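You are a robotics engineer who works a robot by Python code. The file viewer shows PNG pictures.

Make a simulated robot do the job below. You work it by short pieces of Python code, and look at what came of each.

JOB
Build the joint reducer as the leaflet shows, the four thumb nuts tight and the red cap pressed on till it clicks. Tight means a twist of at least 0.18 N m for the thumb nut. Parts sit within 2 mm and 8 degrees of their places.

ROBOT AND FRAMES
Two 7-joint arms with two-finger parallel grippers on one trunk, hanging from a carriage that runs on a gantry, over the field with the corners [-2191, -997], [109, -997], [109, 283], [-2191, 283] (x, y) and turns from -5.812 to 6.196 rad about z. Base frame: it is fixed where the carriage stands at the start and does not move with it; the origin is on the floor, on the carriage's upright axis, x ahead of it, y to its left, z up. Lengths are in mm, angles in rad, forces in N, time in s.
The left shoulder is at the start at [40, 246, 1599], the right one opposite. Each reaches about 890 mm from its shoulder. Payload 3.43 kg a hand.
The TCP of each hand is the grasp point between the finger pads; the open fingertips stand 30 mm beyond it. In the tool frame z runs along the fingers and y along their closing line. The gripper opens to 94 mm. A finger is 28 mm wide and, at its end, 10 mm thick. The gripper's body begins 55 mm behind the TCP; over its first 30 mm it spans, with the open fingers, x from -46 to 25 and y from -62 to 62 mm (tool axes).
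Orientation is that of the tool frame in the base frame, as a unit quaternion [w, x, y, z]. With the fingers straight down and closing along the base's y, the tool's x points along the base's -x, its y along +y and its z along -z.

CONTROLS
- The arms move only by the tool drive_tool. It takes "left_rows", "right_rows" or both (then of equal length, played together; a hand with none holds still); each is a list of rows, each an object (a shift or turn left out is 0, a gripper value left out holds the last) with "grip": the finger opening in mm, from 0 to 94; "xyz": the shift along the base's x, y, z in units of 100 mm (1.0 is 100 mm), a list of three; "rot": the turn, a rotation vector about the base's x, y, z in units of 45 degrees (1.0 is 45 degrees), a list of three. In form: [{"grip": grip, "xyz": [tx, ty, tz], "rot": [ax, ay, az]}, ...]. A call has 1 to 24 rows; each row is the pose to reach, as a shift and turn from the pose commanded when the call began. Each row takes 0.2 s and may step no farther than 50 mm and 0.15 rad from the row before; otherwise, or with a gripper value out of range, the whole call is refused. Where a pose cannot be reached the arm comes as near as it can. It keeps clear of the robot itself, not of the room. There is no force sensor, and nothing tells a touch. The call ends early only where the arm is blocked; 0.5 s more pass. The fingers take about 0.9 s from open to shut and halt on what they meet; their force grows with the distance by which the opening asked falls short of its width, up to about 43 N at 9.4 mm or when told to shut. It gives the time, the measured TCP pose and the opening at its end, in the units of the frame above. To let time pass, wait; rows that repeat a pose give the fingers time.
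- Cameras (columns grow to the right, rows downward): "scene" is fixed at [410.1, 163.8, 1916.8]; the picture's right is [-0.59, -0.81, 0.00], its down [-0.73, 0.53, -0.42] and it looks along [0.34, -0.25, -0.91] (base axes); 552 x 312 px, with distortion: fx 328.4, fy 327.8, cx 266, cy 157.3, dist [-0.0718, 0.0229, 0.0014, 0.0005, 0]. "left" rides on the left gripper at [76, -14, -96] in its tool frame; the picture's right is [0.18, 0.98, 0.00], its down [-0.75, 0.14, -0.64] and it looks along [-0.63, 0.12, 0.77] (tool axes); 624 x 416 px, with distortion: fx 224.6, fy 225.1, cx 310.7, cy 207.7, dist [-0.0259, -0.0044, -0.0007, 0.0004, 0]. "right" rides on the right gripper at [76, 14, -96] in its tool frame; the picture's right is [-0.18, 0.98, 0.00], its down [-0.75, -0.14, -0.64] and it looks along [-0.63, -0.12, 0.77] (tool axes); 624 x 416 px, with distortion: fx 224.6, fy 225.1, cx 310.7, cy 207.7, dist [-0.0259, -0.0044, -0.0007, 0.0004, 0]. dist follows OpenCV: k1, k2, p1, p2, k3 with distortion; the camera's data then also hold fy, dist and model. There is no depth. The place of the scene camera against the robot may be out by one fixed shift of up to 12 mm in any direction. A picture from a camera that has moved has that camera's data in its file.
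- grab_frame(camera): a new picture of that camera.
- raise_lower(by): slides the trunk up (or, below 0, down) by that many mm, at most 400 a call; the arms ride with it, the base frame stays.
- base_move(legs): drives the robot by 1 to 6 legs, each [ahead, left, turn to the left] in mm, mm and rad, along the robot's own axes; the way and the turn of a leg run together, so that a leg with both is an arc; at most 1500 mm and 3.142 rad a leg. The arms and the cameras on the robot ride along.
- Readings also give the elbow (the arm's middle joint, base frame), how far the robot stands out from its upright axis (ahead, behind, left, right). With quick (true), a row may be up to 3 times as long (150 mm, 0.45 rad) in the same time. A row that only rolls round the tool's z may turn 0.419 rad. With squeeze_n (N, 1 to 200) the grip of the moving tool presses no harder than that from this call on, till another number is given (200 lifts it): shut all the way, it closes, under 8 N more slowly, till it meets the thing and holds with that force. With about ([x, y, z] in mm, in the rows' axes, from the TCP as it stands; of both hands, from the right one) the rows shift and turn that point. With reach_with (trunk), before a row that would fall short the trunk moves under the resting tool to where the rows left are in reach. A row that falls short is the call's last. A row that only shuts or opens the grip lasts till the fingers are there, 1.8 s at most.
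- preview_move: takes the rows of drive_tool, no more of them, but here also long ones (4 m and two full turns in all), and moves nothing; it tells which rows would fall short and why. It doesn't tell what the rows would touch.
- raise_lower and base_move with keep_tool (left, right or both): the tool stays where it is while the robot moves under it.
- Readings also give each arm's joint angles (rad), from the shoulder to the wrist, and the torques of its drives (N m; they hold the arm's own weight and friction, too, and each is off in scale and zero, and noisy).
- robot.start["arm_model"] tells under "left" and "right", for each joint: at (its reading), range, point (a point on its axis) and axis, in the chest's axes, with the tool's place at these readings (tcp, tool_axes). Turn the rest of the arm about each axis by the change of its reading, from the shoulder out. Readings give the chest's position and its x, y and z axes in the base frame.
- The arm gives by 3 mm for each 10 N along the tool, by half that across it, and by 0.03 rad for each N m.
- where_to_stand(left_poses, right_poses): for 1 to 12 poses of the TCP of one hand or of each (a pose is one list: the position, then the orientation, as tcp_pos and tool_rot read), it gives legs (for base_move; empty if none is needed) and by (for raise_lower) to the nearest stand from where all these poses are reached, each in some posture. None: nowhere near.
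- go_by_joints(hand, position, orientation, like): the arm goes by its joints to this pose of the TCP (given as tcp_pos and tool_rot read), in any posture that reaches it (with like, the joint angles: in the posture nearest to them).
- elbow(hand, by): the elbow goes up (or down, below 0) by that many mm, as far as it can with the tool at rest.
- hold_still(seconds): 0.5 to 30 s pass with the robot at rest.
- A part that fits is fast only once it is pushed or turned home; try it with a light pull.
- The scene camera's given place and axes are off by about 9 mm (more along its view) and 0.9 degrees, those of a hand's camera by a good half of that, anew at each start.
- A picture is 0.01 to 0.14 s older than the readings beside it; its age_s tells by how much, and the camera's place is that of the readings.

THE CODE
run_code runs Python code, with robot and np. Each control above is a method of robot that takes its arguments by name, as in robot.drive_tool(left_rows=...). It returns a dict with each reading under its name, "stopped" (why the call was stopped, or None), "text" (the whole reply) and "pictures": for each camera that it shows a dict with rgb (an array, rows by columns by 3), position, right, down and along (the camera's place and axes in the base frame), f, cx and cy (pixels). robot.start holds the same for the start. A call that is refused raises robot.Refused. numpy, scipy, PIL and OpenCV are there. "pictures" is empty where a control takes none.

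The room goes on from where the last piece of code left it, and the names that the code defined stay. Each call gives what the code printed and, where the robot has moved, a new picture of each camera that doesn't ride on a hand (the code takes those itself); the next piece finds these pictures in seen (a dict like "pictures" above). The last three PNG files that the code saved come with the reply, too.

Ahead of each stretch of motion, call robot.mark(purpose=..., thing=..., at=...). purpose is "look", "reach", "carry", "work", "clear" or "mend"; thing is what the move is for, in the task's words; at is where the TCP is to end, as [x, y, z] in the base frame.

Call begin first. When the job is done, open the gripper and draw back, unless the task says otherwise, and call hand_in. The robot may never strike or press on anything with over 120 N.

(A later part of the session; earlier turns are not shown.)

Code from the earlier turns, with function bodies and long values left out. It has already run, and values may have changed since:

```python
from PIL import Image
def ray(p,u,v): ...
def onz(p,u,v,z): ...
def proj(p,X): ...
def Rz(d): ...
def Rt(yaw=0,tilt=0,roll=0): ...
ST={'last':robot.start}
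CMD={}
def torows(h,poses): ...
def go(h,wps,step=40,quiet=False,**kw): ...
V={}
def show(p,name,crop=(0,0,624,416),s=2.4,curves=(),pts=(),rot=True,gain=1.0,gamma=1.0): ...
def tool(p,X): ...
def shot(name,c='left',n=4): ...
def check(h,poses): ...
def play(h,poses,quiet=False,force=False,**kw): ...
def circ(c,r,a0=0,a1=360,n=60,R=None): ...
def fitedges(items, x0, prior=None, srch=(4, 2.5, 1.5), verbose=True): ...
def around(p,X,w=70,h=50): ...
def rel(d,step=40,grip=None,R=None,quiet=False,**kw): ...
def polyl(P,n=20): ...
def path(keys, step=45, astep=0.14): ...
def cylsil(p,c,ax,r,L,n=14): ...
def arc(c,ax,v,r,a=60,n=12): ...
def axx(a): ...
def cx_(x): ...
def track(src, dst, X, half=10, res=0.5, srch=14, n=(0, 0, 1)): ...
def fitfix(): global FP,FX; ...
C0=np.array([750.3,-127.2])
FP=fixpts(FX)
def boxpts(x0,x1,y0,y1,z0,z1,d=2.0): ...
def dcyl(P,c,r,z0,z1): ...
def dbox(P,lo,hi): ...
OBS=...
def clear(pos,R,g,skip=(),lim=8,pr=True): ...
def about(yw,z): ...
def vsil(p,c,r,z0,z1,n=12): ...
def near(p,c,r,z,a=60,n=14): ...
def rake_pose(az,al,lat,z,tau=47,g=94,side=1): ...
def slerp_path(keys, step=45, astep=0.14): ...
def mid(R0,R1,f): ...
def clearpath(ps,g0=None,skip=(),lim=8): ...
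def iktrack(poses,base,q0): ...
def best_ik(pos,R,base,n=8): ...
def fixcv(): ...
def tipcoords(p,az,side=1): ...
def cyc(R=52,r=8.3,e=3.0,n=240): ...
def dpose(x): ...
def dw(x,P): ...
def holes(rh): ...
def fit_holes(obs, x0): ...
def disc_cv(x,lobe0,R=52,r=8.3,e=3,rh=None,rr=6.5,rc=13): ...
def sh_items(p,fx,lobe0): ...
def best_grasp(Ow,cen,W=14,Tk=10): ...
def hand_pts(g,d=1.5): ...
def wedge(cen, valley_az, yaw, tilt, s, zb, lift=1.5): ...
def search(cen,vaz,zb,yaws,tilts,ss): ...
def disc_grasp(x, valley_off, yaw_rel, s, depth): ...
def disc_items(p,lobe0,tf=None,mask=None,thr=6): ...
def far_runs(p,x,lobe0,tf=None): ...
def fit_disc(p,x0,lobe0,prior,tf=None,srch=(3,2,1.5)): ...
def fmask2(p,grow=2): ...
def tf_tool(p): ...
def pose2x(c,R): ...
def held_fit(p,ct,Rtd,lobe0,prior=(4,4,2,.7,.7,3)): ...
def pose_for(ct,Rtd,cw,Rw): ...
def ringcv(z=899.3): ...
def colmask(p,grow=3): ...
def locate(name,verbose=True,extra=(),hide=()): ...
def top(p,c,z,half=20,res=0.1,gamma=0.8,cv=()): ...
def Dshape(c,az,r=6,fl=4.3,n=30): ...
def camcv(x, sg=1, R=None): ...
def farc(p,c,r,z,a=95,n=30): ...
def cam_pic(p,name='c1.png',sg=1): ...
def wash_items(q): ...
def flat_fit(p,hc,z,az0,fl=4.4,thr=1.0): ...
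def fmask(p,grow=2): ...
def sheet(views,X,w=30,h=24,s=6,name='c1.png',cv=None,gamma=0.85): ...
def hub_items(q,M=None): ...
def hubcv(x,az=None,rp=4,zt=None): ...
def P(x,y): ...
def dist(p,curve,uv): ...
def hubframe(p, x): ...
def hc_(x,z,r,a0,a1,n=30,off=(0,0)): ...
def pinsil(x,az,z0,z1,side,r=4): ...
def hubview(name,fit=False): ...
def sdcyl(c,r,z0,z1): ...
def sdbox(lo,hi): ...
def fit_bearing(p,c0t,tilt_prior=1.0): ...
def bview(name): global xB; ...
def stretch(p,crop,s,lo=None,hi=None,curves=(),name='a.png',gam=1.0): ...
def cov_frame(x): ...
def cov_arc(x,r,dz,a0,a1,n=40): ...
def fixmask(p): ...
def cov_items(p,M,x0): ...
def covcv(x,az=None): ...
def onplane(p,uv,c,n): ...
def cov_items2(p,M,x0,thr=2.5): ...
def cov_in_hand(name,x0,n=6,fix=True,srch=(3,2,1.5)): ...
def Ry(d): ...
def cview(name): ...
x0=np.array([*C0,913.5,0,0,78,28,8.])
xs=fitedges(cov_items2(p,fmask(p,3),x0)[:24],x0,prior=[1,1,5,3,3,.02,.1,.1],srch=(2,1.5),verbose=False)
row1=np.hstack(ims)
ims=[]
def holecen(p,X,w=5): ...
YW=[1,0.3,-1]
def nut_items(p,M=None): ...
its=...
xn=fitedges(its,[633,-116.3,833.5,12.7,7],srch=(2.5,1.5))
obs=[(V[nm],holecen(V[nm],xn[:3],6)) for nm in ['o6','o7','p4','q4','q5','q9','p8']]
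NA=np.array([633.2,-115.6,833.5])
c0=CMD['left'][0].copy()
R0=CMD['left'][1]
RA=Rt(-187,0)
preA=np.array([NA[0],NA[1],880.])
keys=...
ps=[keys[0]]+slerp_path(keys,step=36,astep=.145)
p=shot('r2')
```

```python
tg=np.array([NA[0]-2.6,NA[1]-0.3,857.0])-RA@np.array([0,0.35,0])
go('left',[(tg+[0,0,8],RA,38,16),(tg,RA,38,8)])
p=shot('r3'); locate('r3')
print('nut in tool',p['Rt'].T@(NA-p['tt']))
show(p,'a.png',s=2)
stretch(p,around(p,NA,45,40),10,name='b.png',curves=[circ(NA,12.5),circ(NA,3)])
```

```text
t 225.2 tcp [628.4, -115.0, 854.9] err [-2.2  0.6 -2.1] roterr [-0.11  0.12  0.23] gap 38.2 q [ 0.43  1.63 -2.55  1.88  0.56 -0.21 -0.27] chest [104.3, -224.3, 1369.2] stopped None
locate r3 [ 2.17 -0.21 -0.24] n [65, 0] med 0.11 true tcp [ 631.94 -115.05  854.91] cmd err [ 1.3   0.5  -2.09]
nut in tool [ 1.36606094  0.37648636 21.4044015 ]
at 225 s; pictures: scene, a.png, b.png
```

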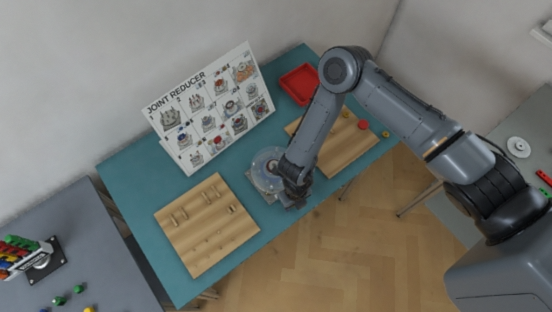

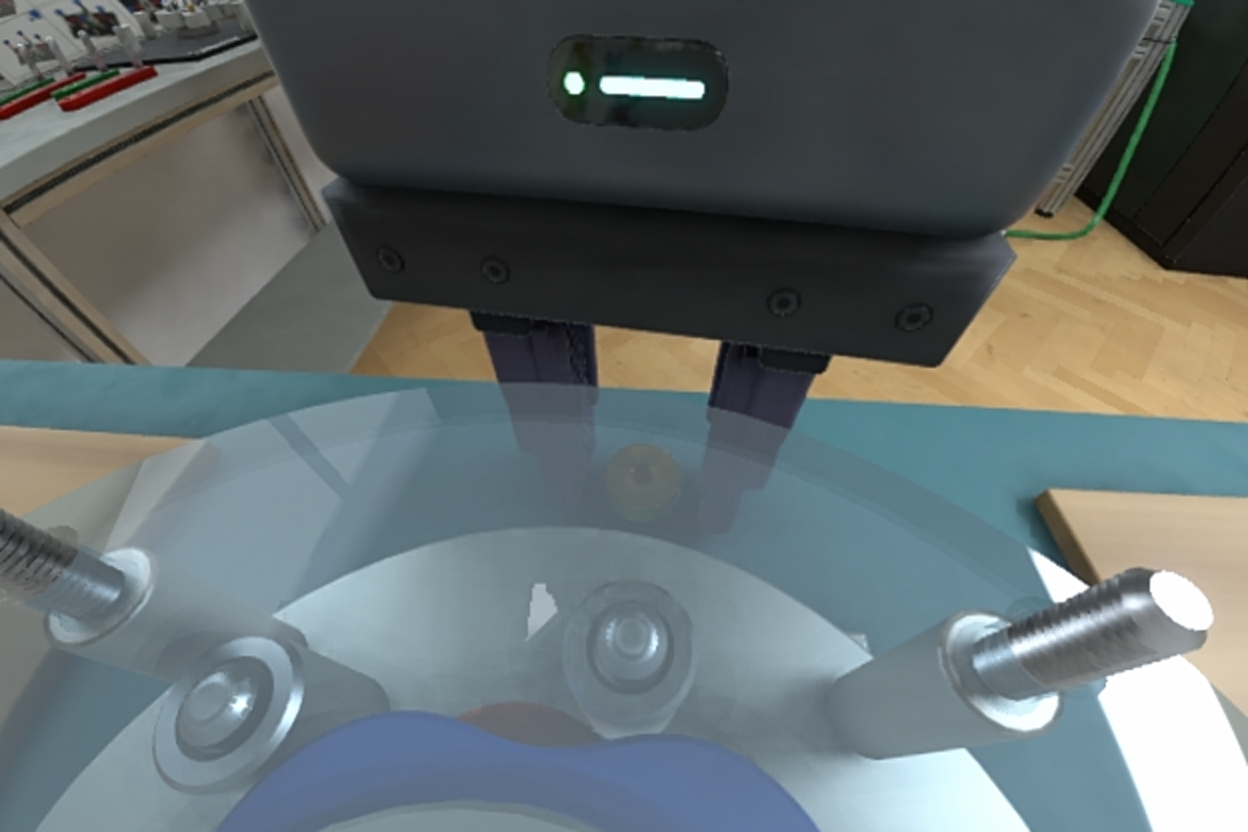

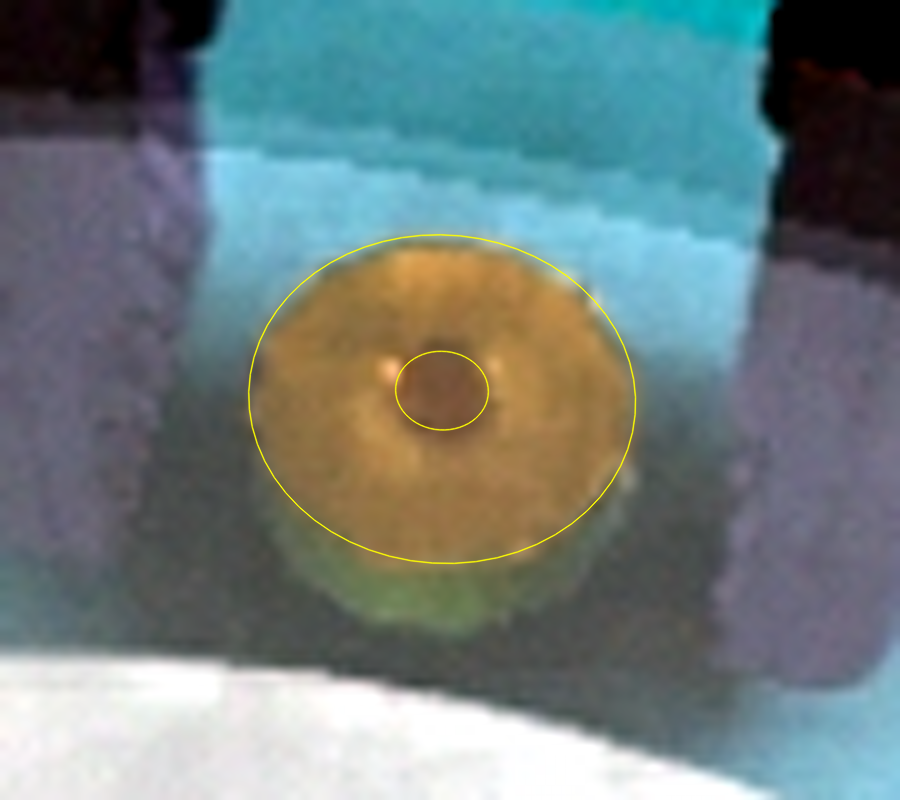

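```python
c0=CMD['left'][0]+RA@np.array([1.3,0,0])
go('left',[(c0,None,None),(c0,None,0)],squeeze_n=20)
p=shot('r4'); locate('r4')
print('nut in tool',p['Rt'].T@(NA-p['tt']))
stretch(p,around(p,NA,45,40),10,name='b.png',curves=[circ(NA,12.5),circ(NA,3)])
print(ST['last']['left_joint torques'])
```

```text
t 226.4 tcp [631.7, -116.1, 854.2] err [-0.2 -0.4 -2.8] roterr [-0.11  0.12  0.23] gap 25.2 q [ 0.43  1.64 -2.54  1.88  0.56 -0.2  -0.27] chest [104.3, -224.3, 1369.2] stopped None
locate r4 [ 0.9   0.67 -0.27] n [64, 0] med 0.11 true tcp [ 633.09 -115.24  854.76] cmd err [ 1.16  0.47 -2.24]
nut in tool [ 0.19259912  0.30882467 21.26013305]
[-8.58, 14.16, -6.15, 0.76, -0.02, -0.08, -0.04]
at 226 s; pictures: scene, b.png
```

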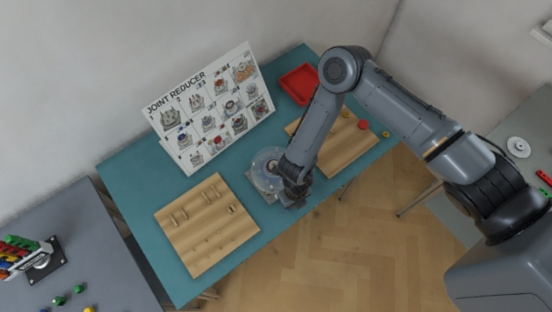

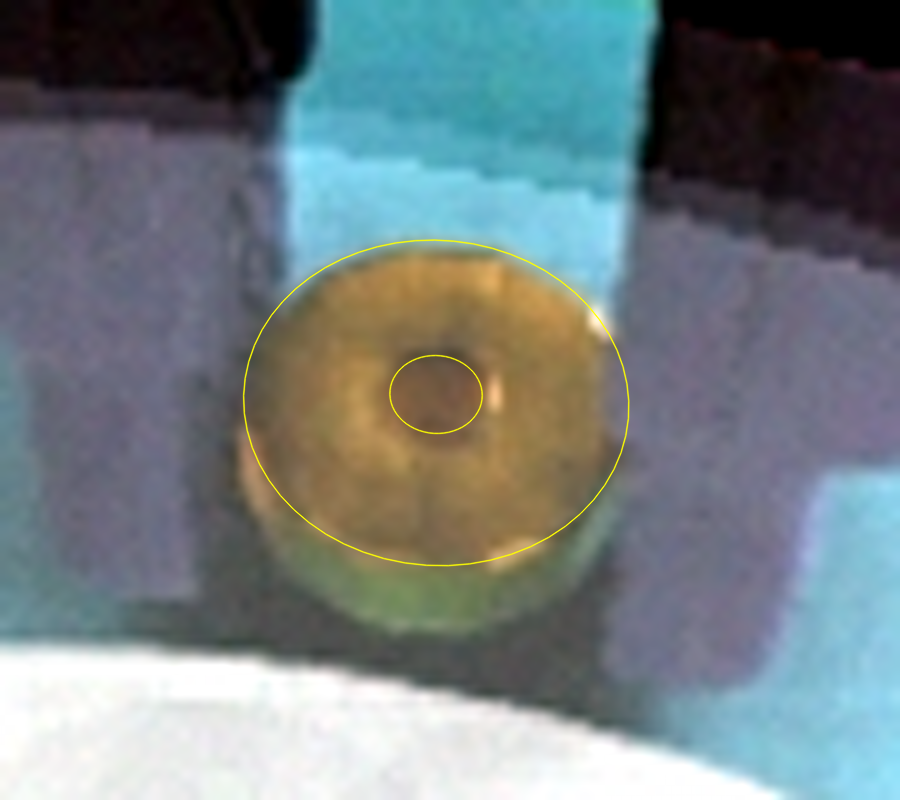

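```python
ctN=np.array([0.4,0.35,21.3]); NH=14.5
S=lambda i:np.array(FP['s%d'%i][:2],float)
print([S(i) for i in range(4)])
c0=CMD['left'][0].copy()
hov=np.r_[S(3),926.1+3.5+NH+ctN[2]]
K=[(*c0,-187,0,0,-1),(c0[0]-1,c0[1],900,-187,0,0,-1),(636,-120,955,-165,0,0,-1),(665,-145,978,-100,0,0,-1),(hov[0]-3,hov[1]+3,975,-30,0,0,-1),(*hov,-8,0,0,-1)]
ps=path(K,step=34,astep=.145); print(len(ps)); clearpath(ps,25,lim=8,skip=('nutA',))
robot.mark(purpose='carry',thing='thumb nut',at=[float(hov[0]),float(hov[1]),958.0])
play('left',ps)
def nut_in_hand(p,c0t):
    def ring(x,r,a0,a1,dz=0,n=24):
        a=np.radians(np.linspace(a0,a1,n)); return tool(p,np.array(x[:3])+np.c_[r*np.cos(a),r*np.sin(a),np.full(n,dz)])
    return ring
def nview(name,i,ct=None,s=12):
    ct=ctN if ct is None else ct
    p=shot(name,n=4); c=tool(p,ct); locate(name,hide=[circ(c,16),circ(c-[0,0,15],16)])
    c=tool(p,ct); b=tool(p,ct+[0,0,NH]); print('nut top',np.round(c,2),'bottom-stud',np.round(b-np.r_[S(i),926.1],2),'q7',ST['last']['left_joint angles'][6],'tq',ST['last']['left_joint torques'][6])
    cr=around(p,c-[0,0,10],36,40)
    cv=[circ(c,12.6),circ(c,3),(circ(c-[0,0,8],12.6),(255,128,0)),(circ(b,6.5),(255,0,0)),(circ([*S(i),926.1],2),(0,255,0)),(circ([*S(i),914],3),(0,255,0)),(circ([*S(i),906],6),(0,255,0))]
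    a=show(p,None,crop=cr,s=s*.75,gamma=.8); b_=show(p,None,crop=cr,s=s*.75,gamma=.8,curves=cv)
    Image.fromarray(np.hstack([a,b_])).save('b.png')
    return p
p=nview('r5',3); show(p,'a.png',s=2)
```

```text
[array([ 799.16107858, -176.06107858]), array([799.16107858, -78.33892142]), array([701.43892142, -78.33892142]), array([ 701.43892142, -176.06107858])]
24
t 231.8 tcp [701.4, -176.2, 963.4] err [-0.  -0.1 -2. ] roterr [ 0.24  0.1  -0.02] gap 24.9 q [ 0.49  2.17 -2.13  2.02 -0.02  0.07  2.73] chest [104.3, -224.2, 1368.8] stopped None
locate r5 [ 0.27 -0.02 -0.45] n [53, 38] med 0.14 true tcp [ 700.82 -175.78  963.27] cmd err [-0.62  0.28 -2.13]
nut top [ 700.42 -175.3   941.98] bottom-stud [-1.05  0.81  1.38] q7 2.73 tq -0.11
at 232 s; pictures: scene, b.png, a.png
```

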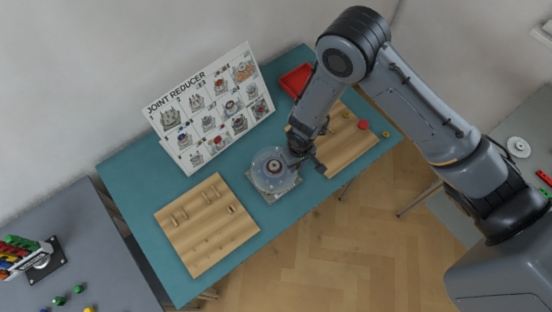

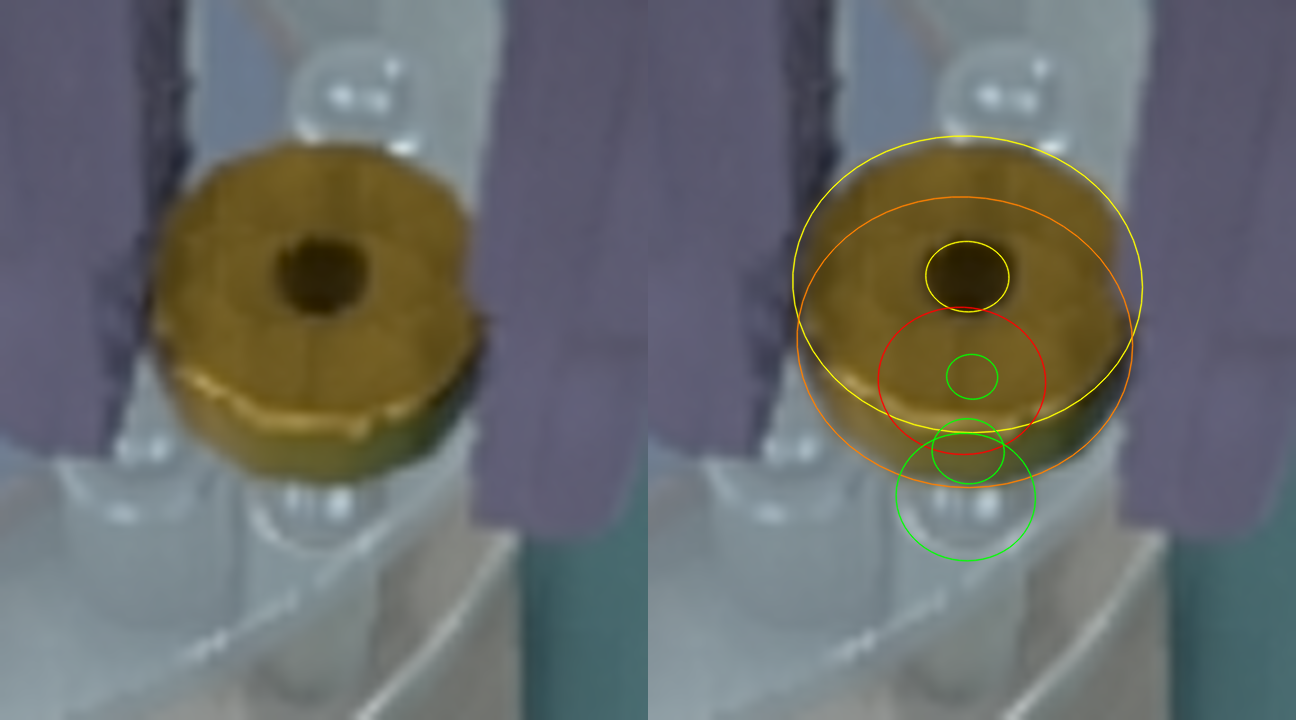

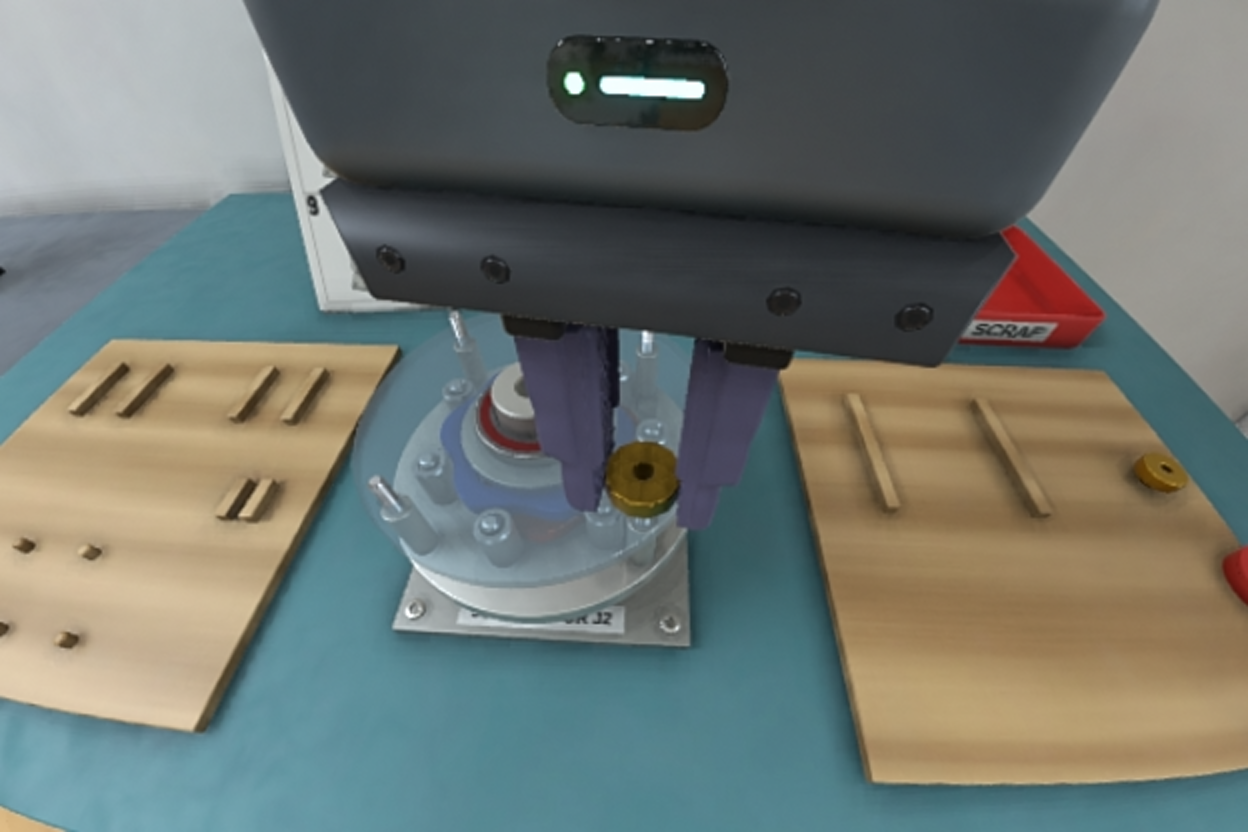

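```python
ctN=np.array([0.3,0.15,21.3])
c0=CMD['left'][0].copy()
go('left',[(c0+[0.9,-0.6,-0.5],None,None,3),(c0+[0.9,-0.6,-6.5],None,None,2)])
p=nview('r6',3)
```

```text
t 232.9 tcp [700.6, -176.9, 959.3] err [-1.7 -0.2  0.4] roterr [ 0.36  0.2  -0.02] gap 24.9 q [ 0.49  2.16 -2.13  2.02 -0.02  0.06  2.74] chest [104.3, -224.0, 1368.8] stopped None
locate r6 [ 0.64 -0.23 -0.96] n [55, 38] med 0.11 true tcp [ 701.35 -176.96  958.93] cmd err [-0.99 -0.3   0.03]
nut top [ 701.   -176.62  937.64] bottom-stud [-0.48 -0.46 -2.96] q7 2.737 tq -0.06
at 233 s; pictures: scene, b.png
```

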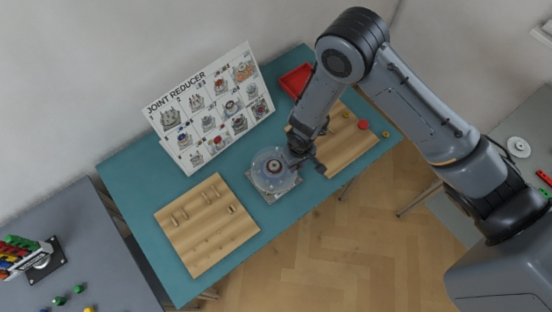

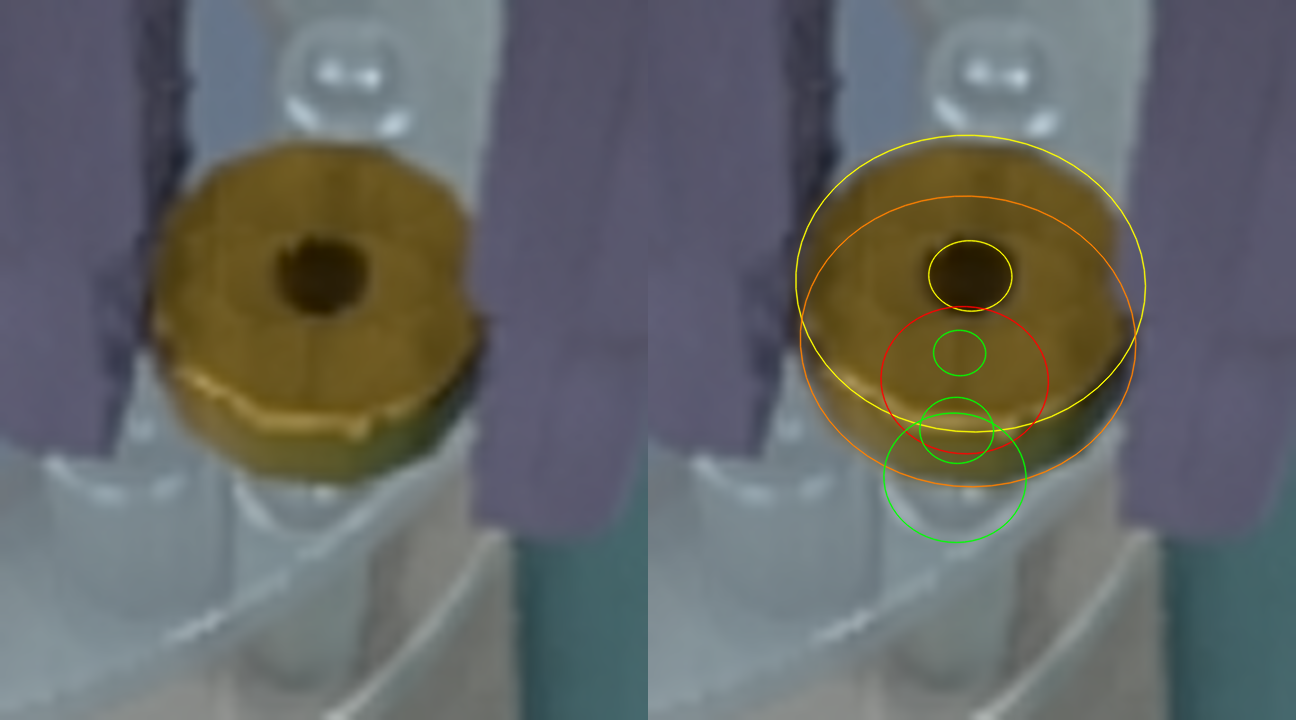

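```python
rel([0.4,0.3,-4],step=2)
p=nview('r7',3)
```

```text
t 233.7 tcp [701.3, -176.5, 954.8] err [-1.4 -0.1 -0.1] roterr [ 0.24  0.21 -0.02] gap 24.8 q [ 0.5   2.15 -2.14  2.01 -0.01  0.06  2.74] chest [104.3, -224.1, 1368.9] stopped None
locate r7 [ 0.48  0.3  -0.35] n [49, 34] med 0.1 true tcp [ 701.53 -176.02  954.73] cmd err [-1.21  0.35 -0.17]
nut top [ 701.19 -175.74  933.43] bottom-stud [-0.3   0.38 -7.17] q7 2.737 tq -0.08
at 234 s; pictures: scene, b.png
```

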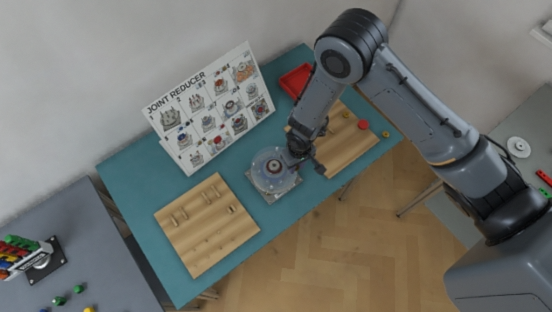

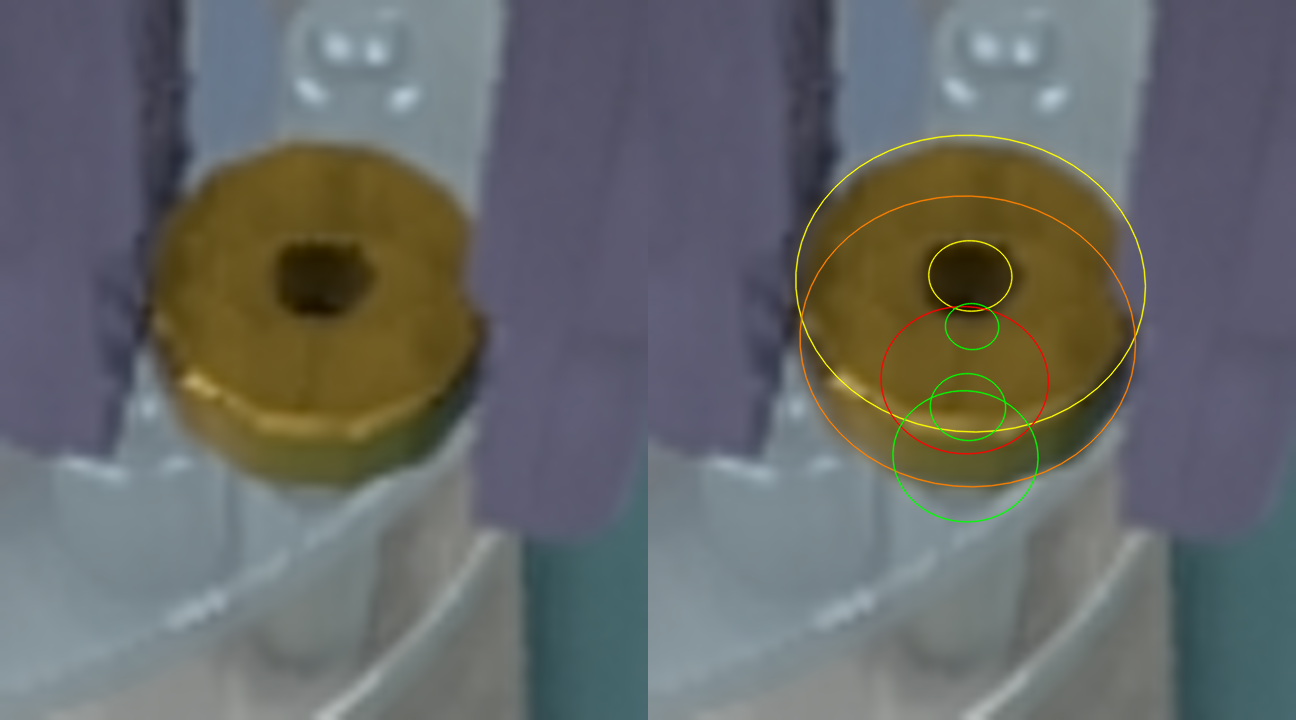

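```python
rel([0,0,-5.5],step=2)
p=nview('r8',3)
```

```text
t 234.6 tcp [702.7, -176.0, 953.3] err [-0.   0.4  3.9] roterr [0.13 0.22 0.09] gap 24.9 q [ 0.5   2.14 -2.14  2.   -0.01  0.07  2.74] chest [104.7, -224.1, 1368.9] stopped None
locate r8 [-0.25  0.02 -0.39] n [51, 35] med 0.12 true tcp [ 701.95 -176.16  953.11] cmd err [-0.79  0.2   3.71]
nut top [ 701.59 -175.91  931.81] bottom-stud [ 0.09  0.19 -8.79] q7 2.738 tq -0.05
at 235 s; pictures: scene, b.png
```

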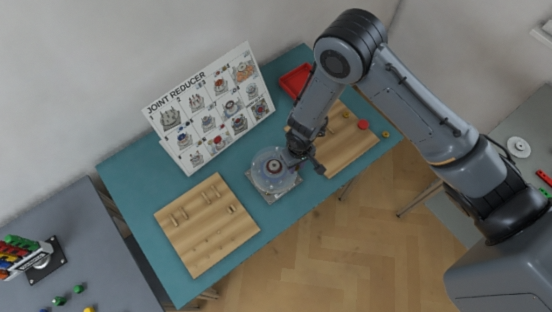

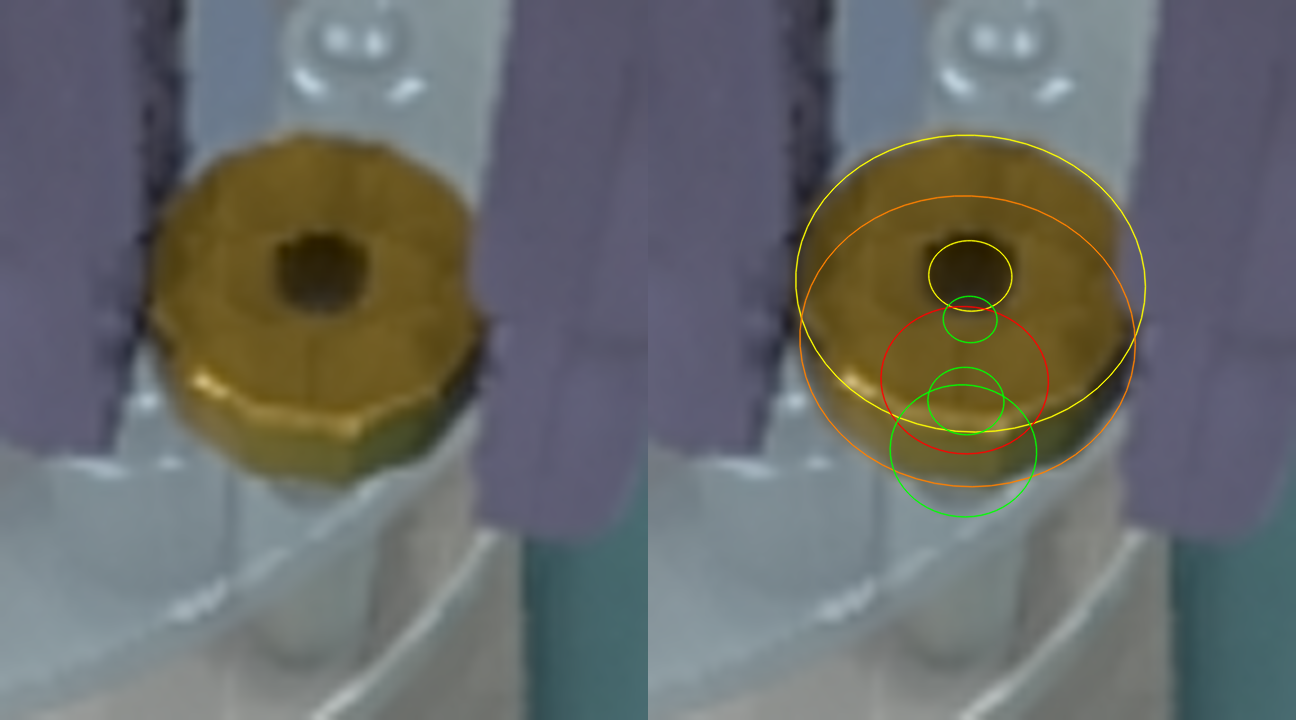

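```python
def yawof(R): return np.degrees(np.arctan2(-R[1,0],-R[0,0]))
def turn(deg,grip=None,first=(),last=(),rate=0.41,**kw):
    # roll about the vertical; deg<0 is clockwise from above
    ps=list(first); pos,R=(ps[-1][0],ps[-1][1]) if ps else CMD['left']
    n=int(np.ceil(abs(np.radians(deg))/rate))
    ps+=[(pos,Rz(deg*i/n)@R,grip) for i in range(1,n+1)]
    ps+=[(pos+np.array(d,float),ps[-1][1],g) for d,g in last]
    return ps
ps=turn(-322,first=[(CMD['left'][0]+[0,0,1.0],CMD['left'][1],None)])
rows=torows('left',ps); print([np.round(r['rot'],2) for r in rows][-8:])
print(robot.preview_move(left_rows=rows)['text'])
```

```text
[array([-0.  , -0.  , -3.58]), array([-0.  , -0.  , -4.09]), array([-0. , -0. , -4.6]), array([-0.  , -0.  , -5.11]), array([-0.  , -0.  , -5.62]), array([-0.  , -0.  , -6.13]), array([-0.  , -0.  , -6.64]), array([-0.  , -0.  , -7.16])]
every row is in reach
at 235 s; pictures: scene
```

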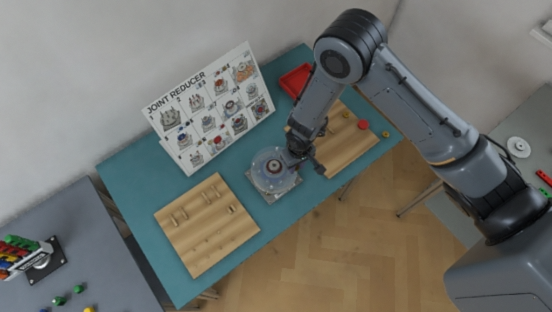

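```python
robot.mark(purpose='work',thing='thumb nut',at=[float(S(3)[0]),float(S(3)[1]),950.0])
play('left',ps)
p=nview('r9',3)
print(ST['last']['left_joint torques'])
```

```text
t 238.0 tcp [701.1, -175.9, 951.3] err [-1.6  0.5  0.9] roterr [0.27 0.31 0.27] gap 24.3 q [-0.38  1.97 -1.72  1.98  0.51  0.01 -2.64] chest [104.6, -224.0, 1369.2] stopped None
locate r9 [-1.75 -0.9  -1.92] n [31, 58] med 0.32 true tcp [ 698.93 -176.28  949.42] cmd err [-3.8   0.09 -0.98]
nut top [ 698.49 -176.22  928.12] bottom-stud [ -3.02  -0.11 -12.48] q7 -2.639 tq -0.07
[-2.49, 14.75, -3.1, -1.55, 0.61, 0.07, -0.07]
at 238 s; pictures: scene, b.png
```

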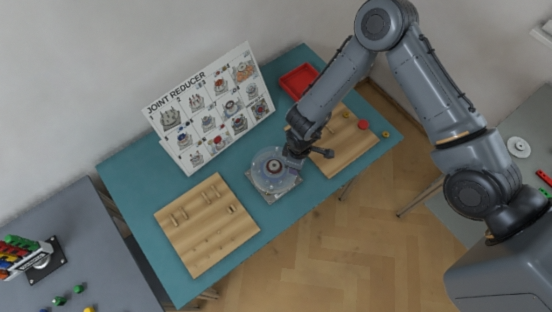

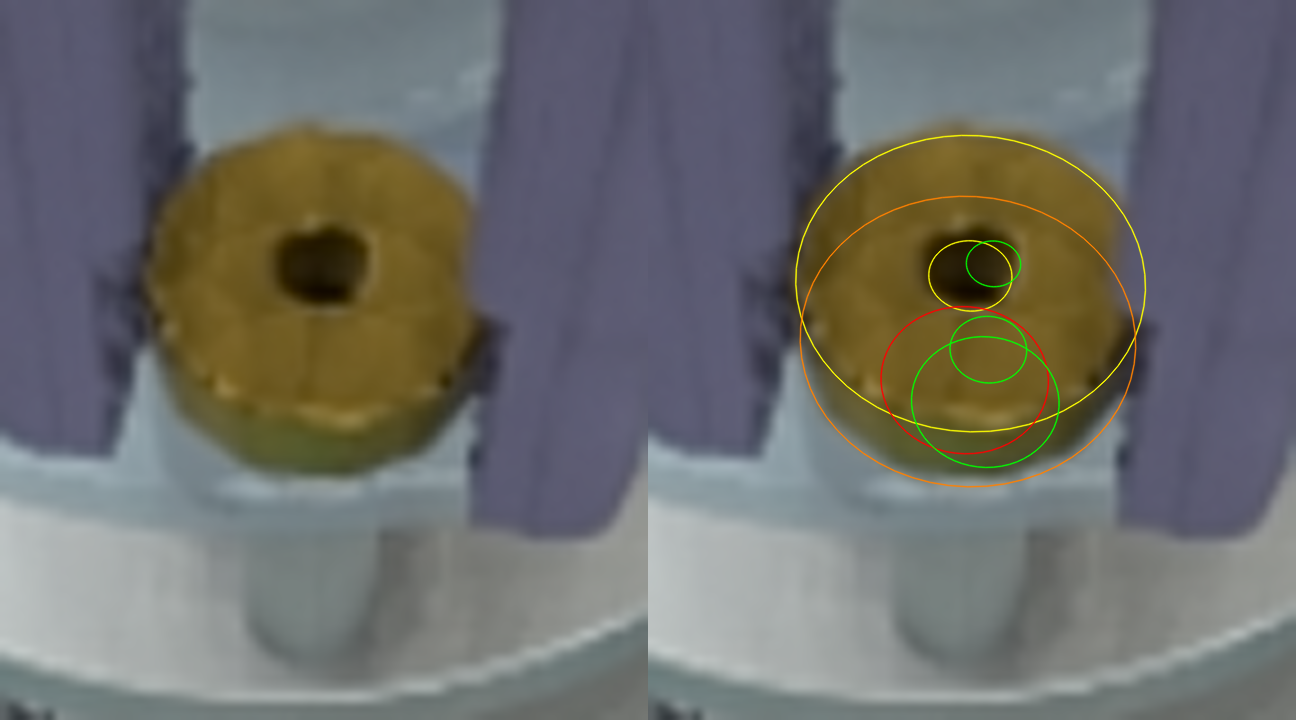

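```python
def rewind(deg,g=33):
    pos,R=CMD['left']
    ps=turn(deg,first=[(pos,R,g)],last=[([0,0,0],0)])
    return play('left',ps)
print(yawof(CMD['left'][1]))
rewind(310)
p=nview('r10',3)
a0=np.array(Image.open('b.png'))
play('left',turn(-295))
p=nview('r11',3)
Image.fromarray(a0).save('a.png')
print(ST['last']['left_joint torques'])
```

```text
29.999999999999996
t 243.1 tcp [701.2, -175.5, 949.4] err [-1.5  0.9 -1. ] roterr [ 0.11 -0.02  0.19] gap 25.0 q [ 0.47  2.11 -2.14  2.    0.04  0.05  2.55] chest [104.3, -224.3, 1369.7] stopped None
locate r10 [ 0.67 -0.53 -0.92] n [75, 35] med 0.14 true tcp [ 701.71 -176.32  948.77] cmd err [-1.03  0.04 -1.63]
nut top [ 701.48 -176.03  927.47] bottom-stud [  0.05   0.07 -13.12] q7 2.548 tq -0.02
t 246.1 tcp [701.1, -176.7, 948.8] err [-1.6 -0.3 -1.6] roterr [0.11 0.04 0.13] gap 24.4 q [-0.34  1.96 -1.74  1.98  0.49  0.01 -2.39] chest [103.4, -224.2, 1368.7] stopped None
locate r11 [-1.03  0.42 -0.78] n [36, 35] med 0.21 true tcp [ 699.81 -175.48  948.47] cmd err [-2.93  0.88 -1.93]
nut top [ 699.47 -175.57  927.17] bottom-stud [ -1.99   0.5  -13.43] q7 -2.389 tq -0.05
[-4.11, 18.1, -4.48, -2.41, 0.61, -0.35, -0.05]
at 246 s; pictures: scene, b.png, a.png
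```

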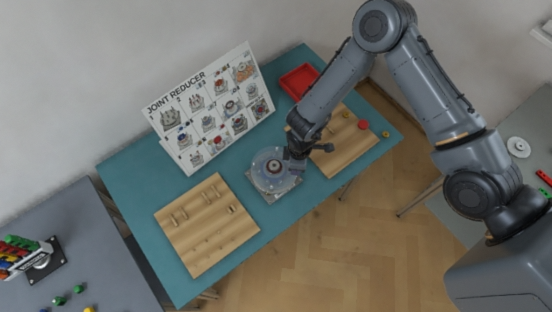

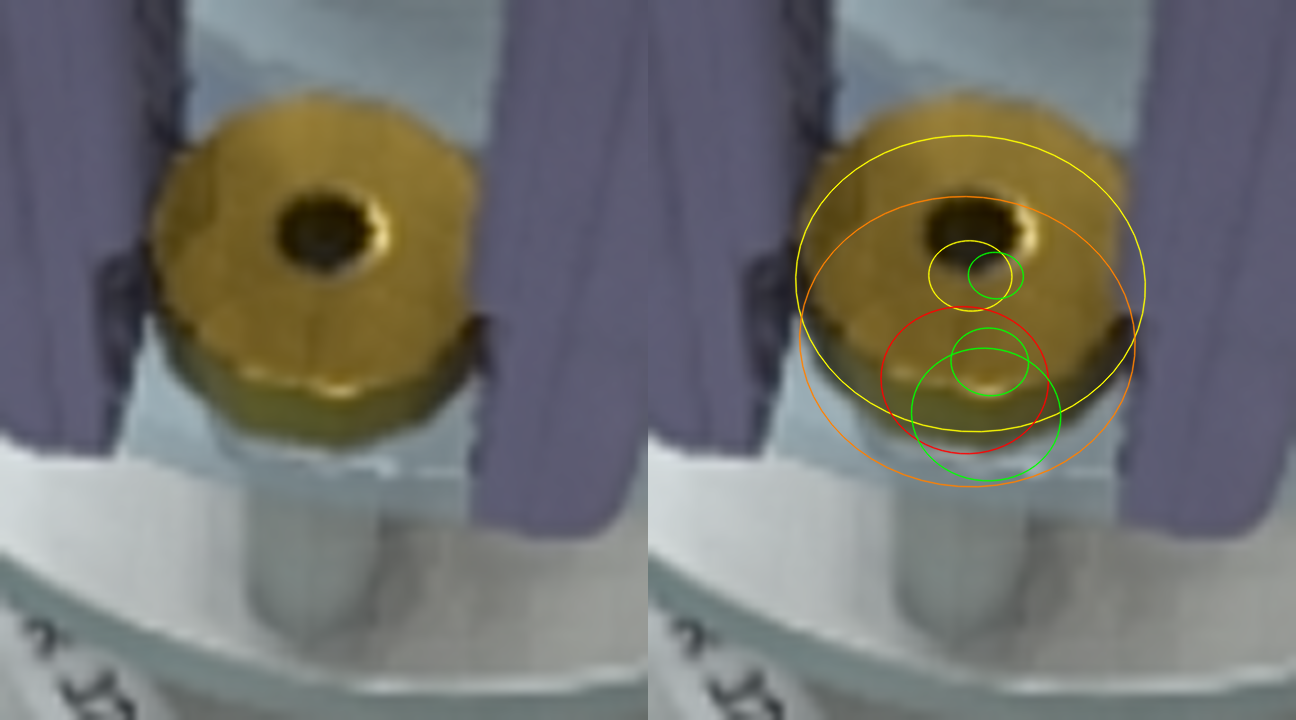

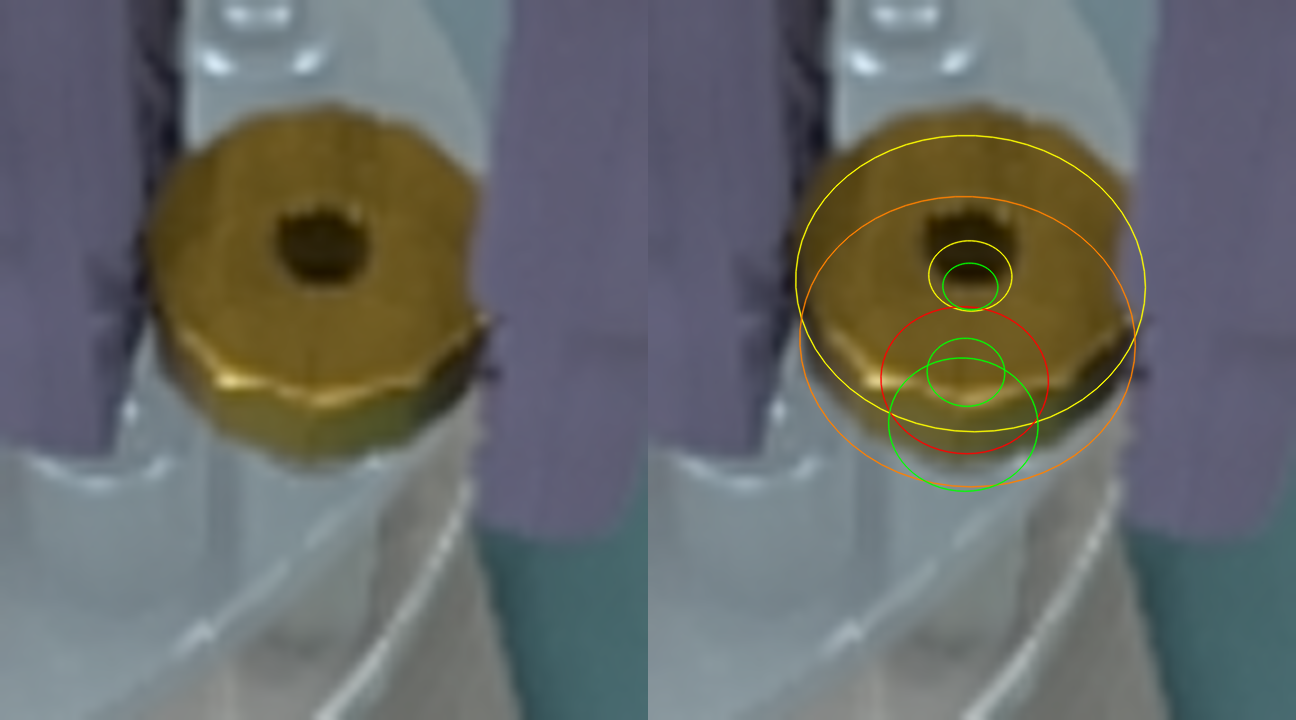

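```python
def nut_h(name,i):
    p=V[name]; c=tool(p,[0.3,0.15,19])
    uv=holecen(p,c,7); o,d=ray(p,*uv); s=S(i); t=((s-o[:2])@d[:2])/(d[:2]@d[:2]); X=o+t*d
    return round(float(X[2]+.5),2),np.round(X[:2]-s,2),'in tool',np.round(p['Rt'].T@(X+[0,0,.5]-p['tt']),1)
for nm in ['r7','r8','r9','r10','r11']: print(nm,nut_h(nm,3))
pos,R=CMD['left']
ps=turn(295,first=[(pos,R,33)],last=[([0.3,0,1.5],None),([0.3,0,1.5],0)])
play('left',ps)
p=nview('r12',3); print(nut_h('r12',3))
```

```text
r7 (933.09, array([0.01, 0.47]), 'in tool', array([ 0.1,  0.3, 21.6]))
r8 (933.0, array([0.  , 0.23]), 'in tool', array([ 0.5,  0.2, 20.1]))
r9 (926.02, array([-1.12,  1.45]), 'in tool', array([-2.1,  0.6, 23.4]))
r10 (931.55, array([0.03, 0.14]), 'in tool', array([ 0.3,  0.3, 17.2]))
r11 (931.7, array([-1.63,  1.27]), 'in tool', array([-0.5,  0.5, 16.8]))
t 250.9 tcp [700.7, -176.3, 951.4] err [-2.3  0.1 -0.5] roterr [-0.11  0.02 -0.04] gap 24.4 q [ 0.46  2.11 -2.14  2.    0.04  0.05  2.54] chest [103.6, -224.6, 1371.2] stopped None
locate r12 [ 0.96  0.03 -0.78] n [81, 37] med 0.13 true tcp [ 701.43 -176.04  951.14] cmd err [-1.61  0.32 -0.76]
nut top [ 701.21 -175.81  929.84] bottom-stud [ -0.23   0.25 -10.76] q7 2.545 tq -0.03
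(931.25, array([0.04, 0.16]), 'in tool', array([ 0. ,  0.2, 19.9]))
at 251 s; pictures: scene, b.png
```

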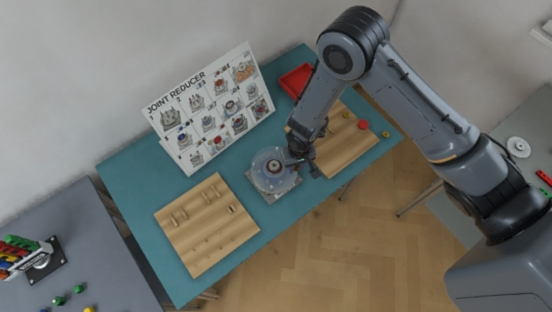

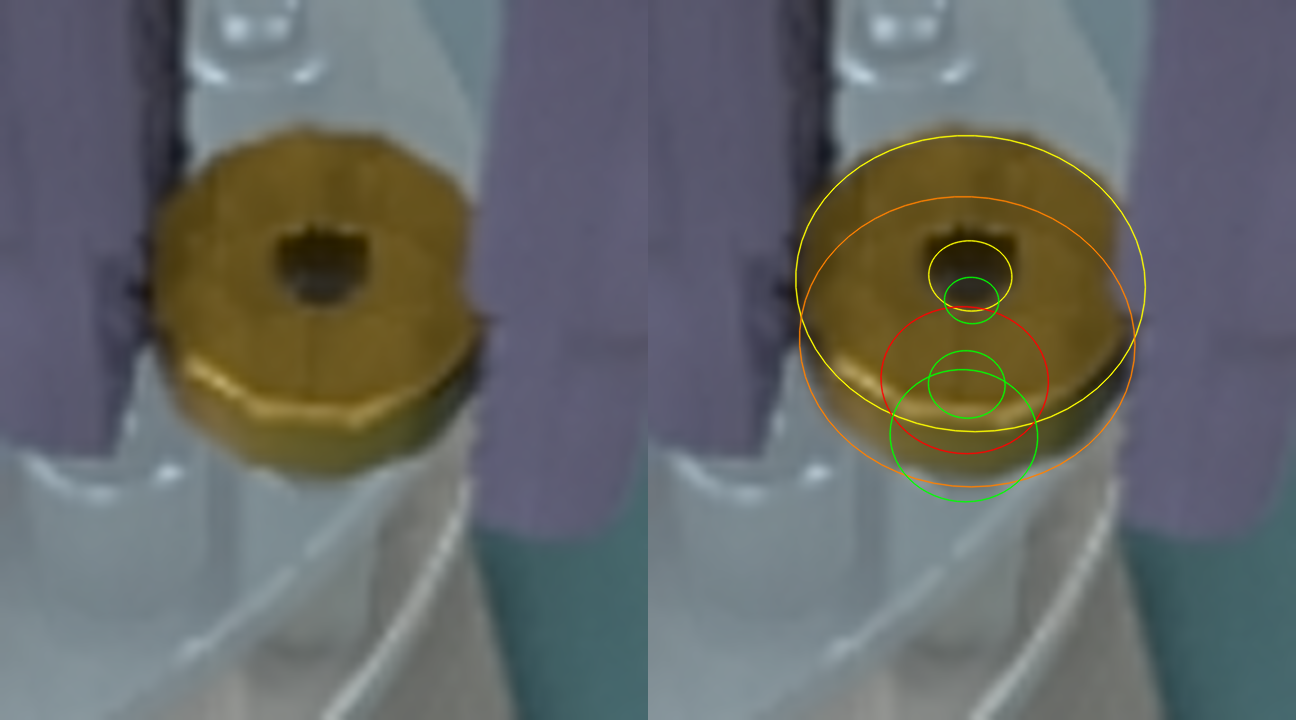

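```python
play('left',turn(-295,first=[(CMD['left'][0]+[0,0,-1.0],CMD['left'][1],None)]))
print(ST['last']['left_joint torques'],ST['last']['left_finger_gap'])
p=shot('r13',n=2)
if abs(ST['last']['left_joint torques'][6]+0.05)<0.12:
    rewind(295)
    p=nview('r14',3); print(nut_h('r14',3))
```

```text
t 254.2 tcp [700.5, -175.9, 951.5] err [-2.5  0.5  0.6] roterr [0.06 0.15 0.28] gap 24.4 q [-0.35  1.96 -1.74  1.98  0.5   0.01 -2.39] chest [103.6, -224.2, 1371.2] stopped None
[-2.85, 16.97, -3.02, -2.75, 0.79, -0.2, -0.08] 24.4
t 259.0 tcp [701.8, -176.4, 951.0] err [-1.2 -0.   0.1] roterr [ 0.34 -0.06  0.3 ] gap 24.9 q [ 0.45  2.11 -2.13  2.    0.04  0.05  2.56] chest [103.1, -225.0, 1369.5] stopped None
locate r14 [ 0.96 -0.34 -1.51] n [83, 36] med 0.14 true tcp [ 702.43 -176.54  949.48] cmd err [-0.61 -0.18 -1.42]
nut top [ 702.23 -176.23  928.18] bottom-stud [  0.81  -0.12 -12.42] q7 2.557 tq -0.07
(930.63, array([0.05, 0.22]), 'in tool', array([ 1.1,  0.3, 18.8]))
at 259 s; pictures: scene, b.png
```

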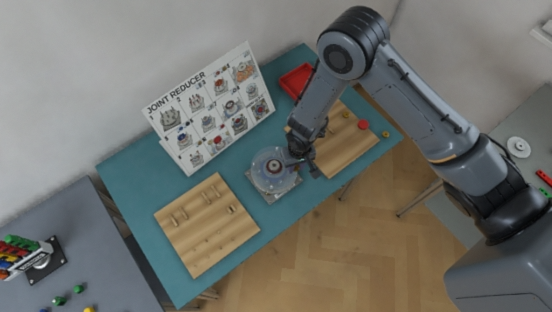

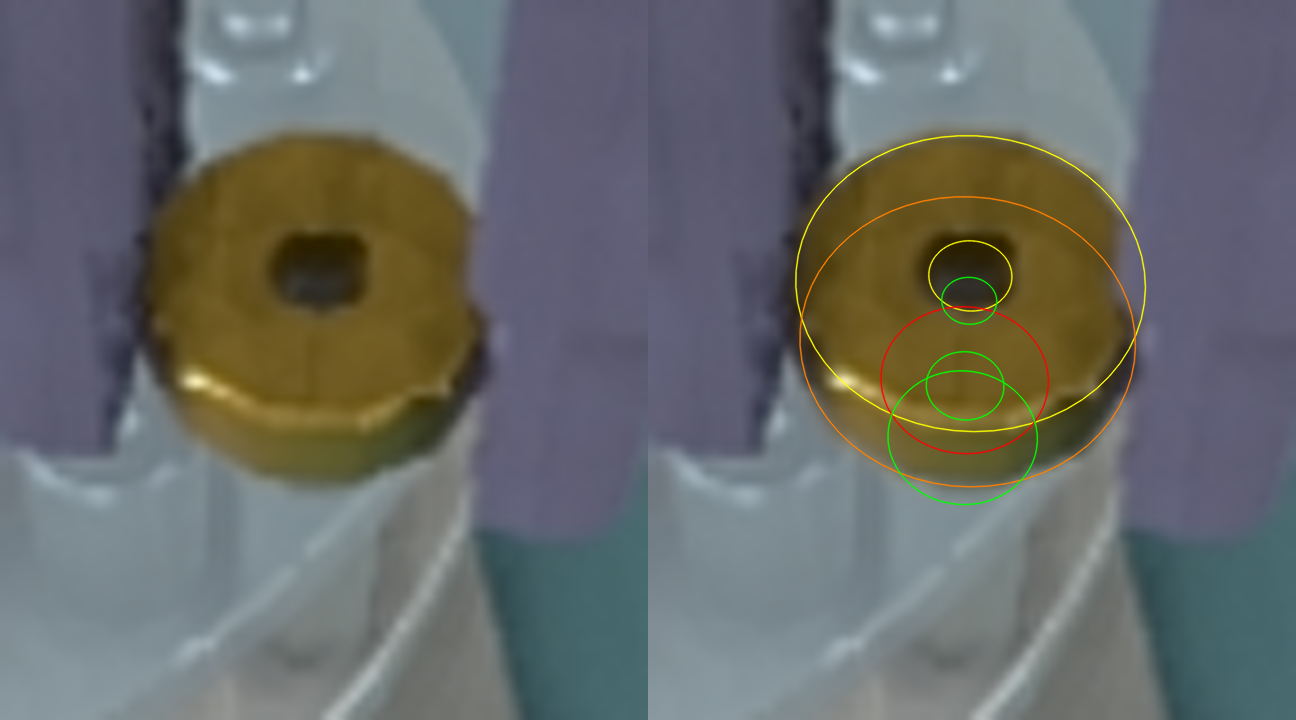

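```python
def nut_z(name,i,z0=930.5):
    p=V[name]; s=S(i)
    x=fitedges([(p,lambda x:farc(p,s,12.45,x[0]-.4,50,24),dict(thr=8,w=YW,sign=-1)),(p,lambda x:near(p,s,12.45,x[0]-x[1],45,20),dict(thr=6,w=YW,sign=-1))],[z0,7.5],srch=(3,1.5),verbose=False)
    return np.round([x[0],x[1],x[0]-x[1]/2],2)
for nm in ['r7','r8','r10','r12','r14']: print(nm,nut_z(nm,3,932))
p=V['r14']; show(p,'a.png',s=2)
```

```text
r7 [932.37   8.01 928.36]
r8 [932.3    7.93 928.34]
r10 [931.26   7.67 927.42]
r12 [930.62   7.83 926.7 ]
r14 [929.89   7.72 926.02]
at 259 s; pictures: a.png
```

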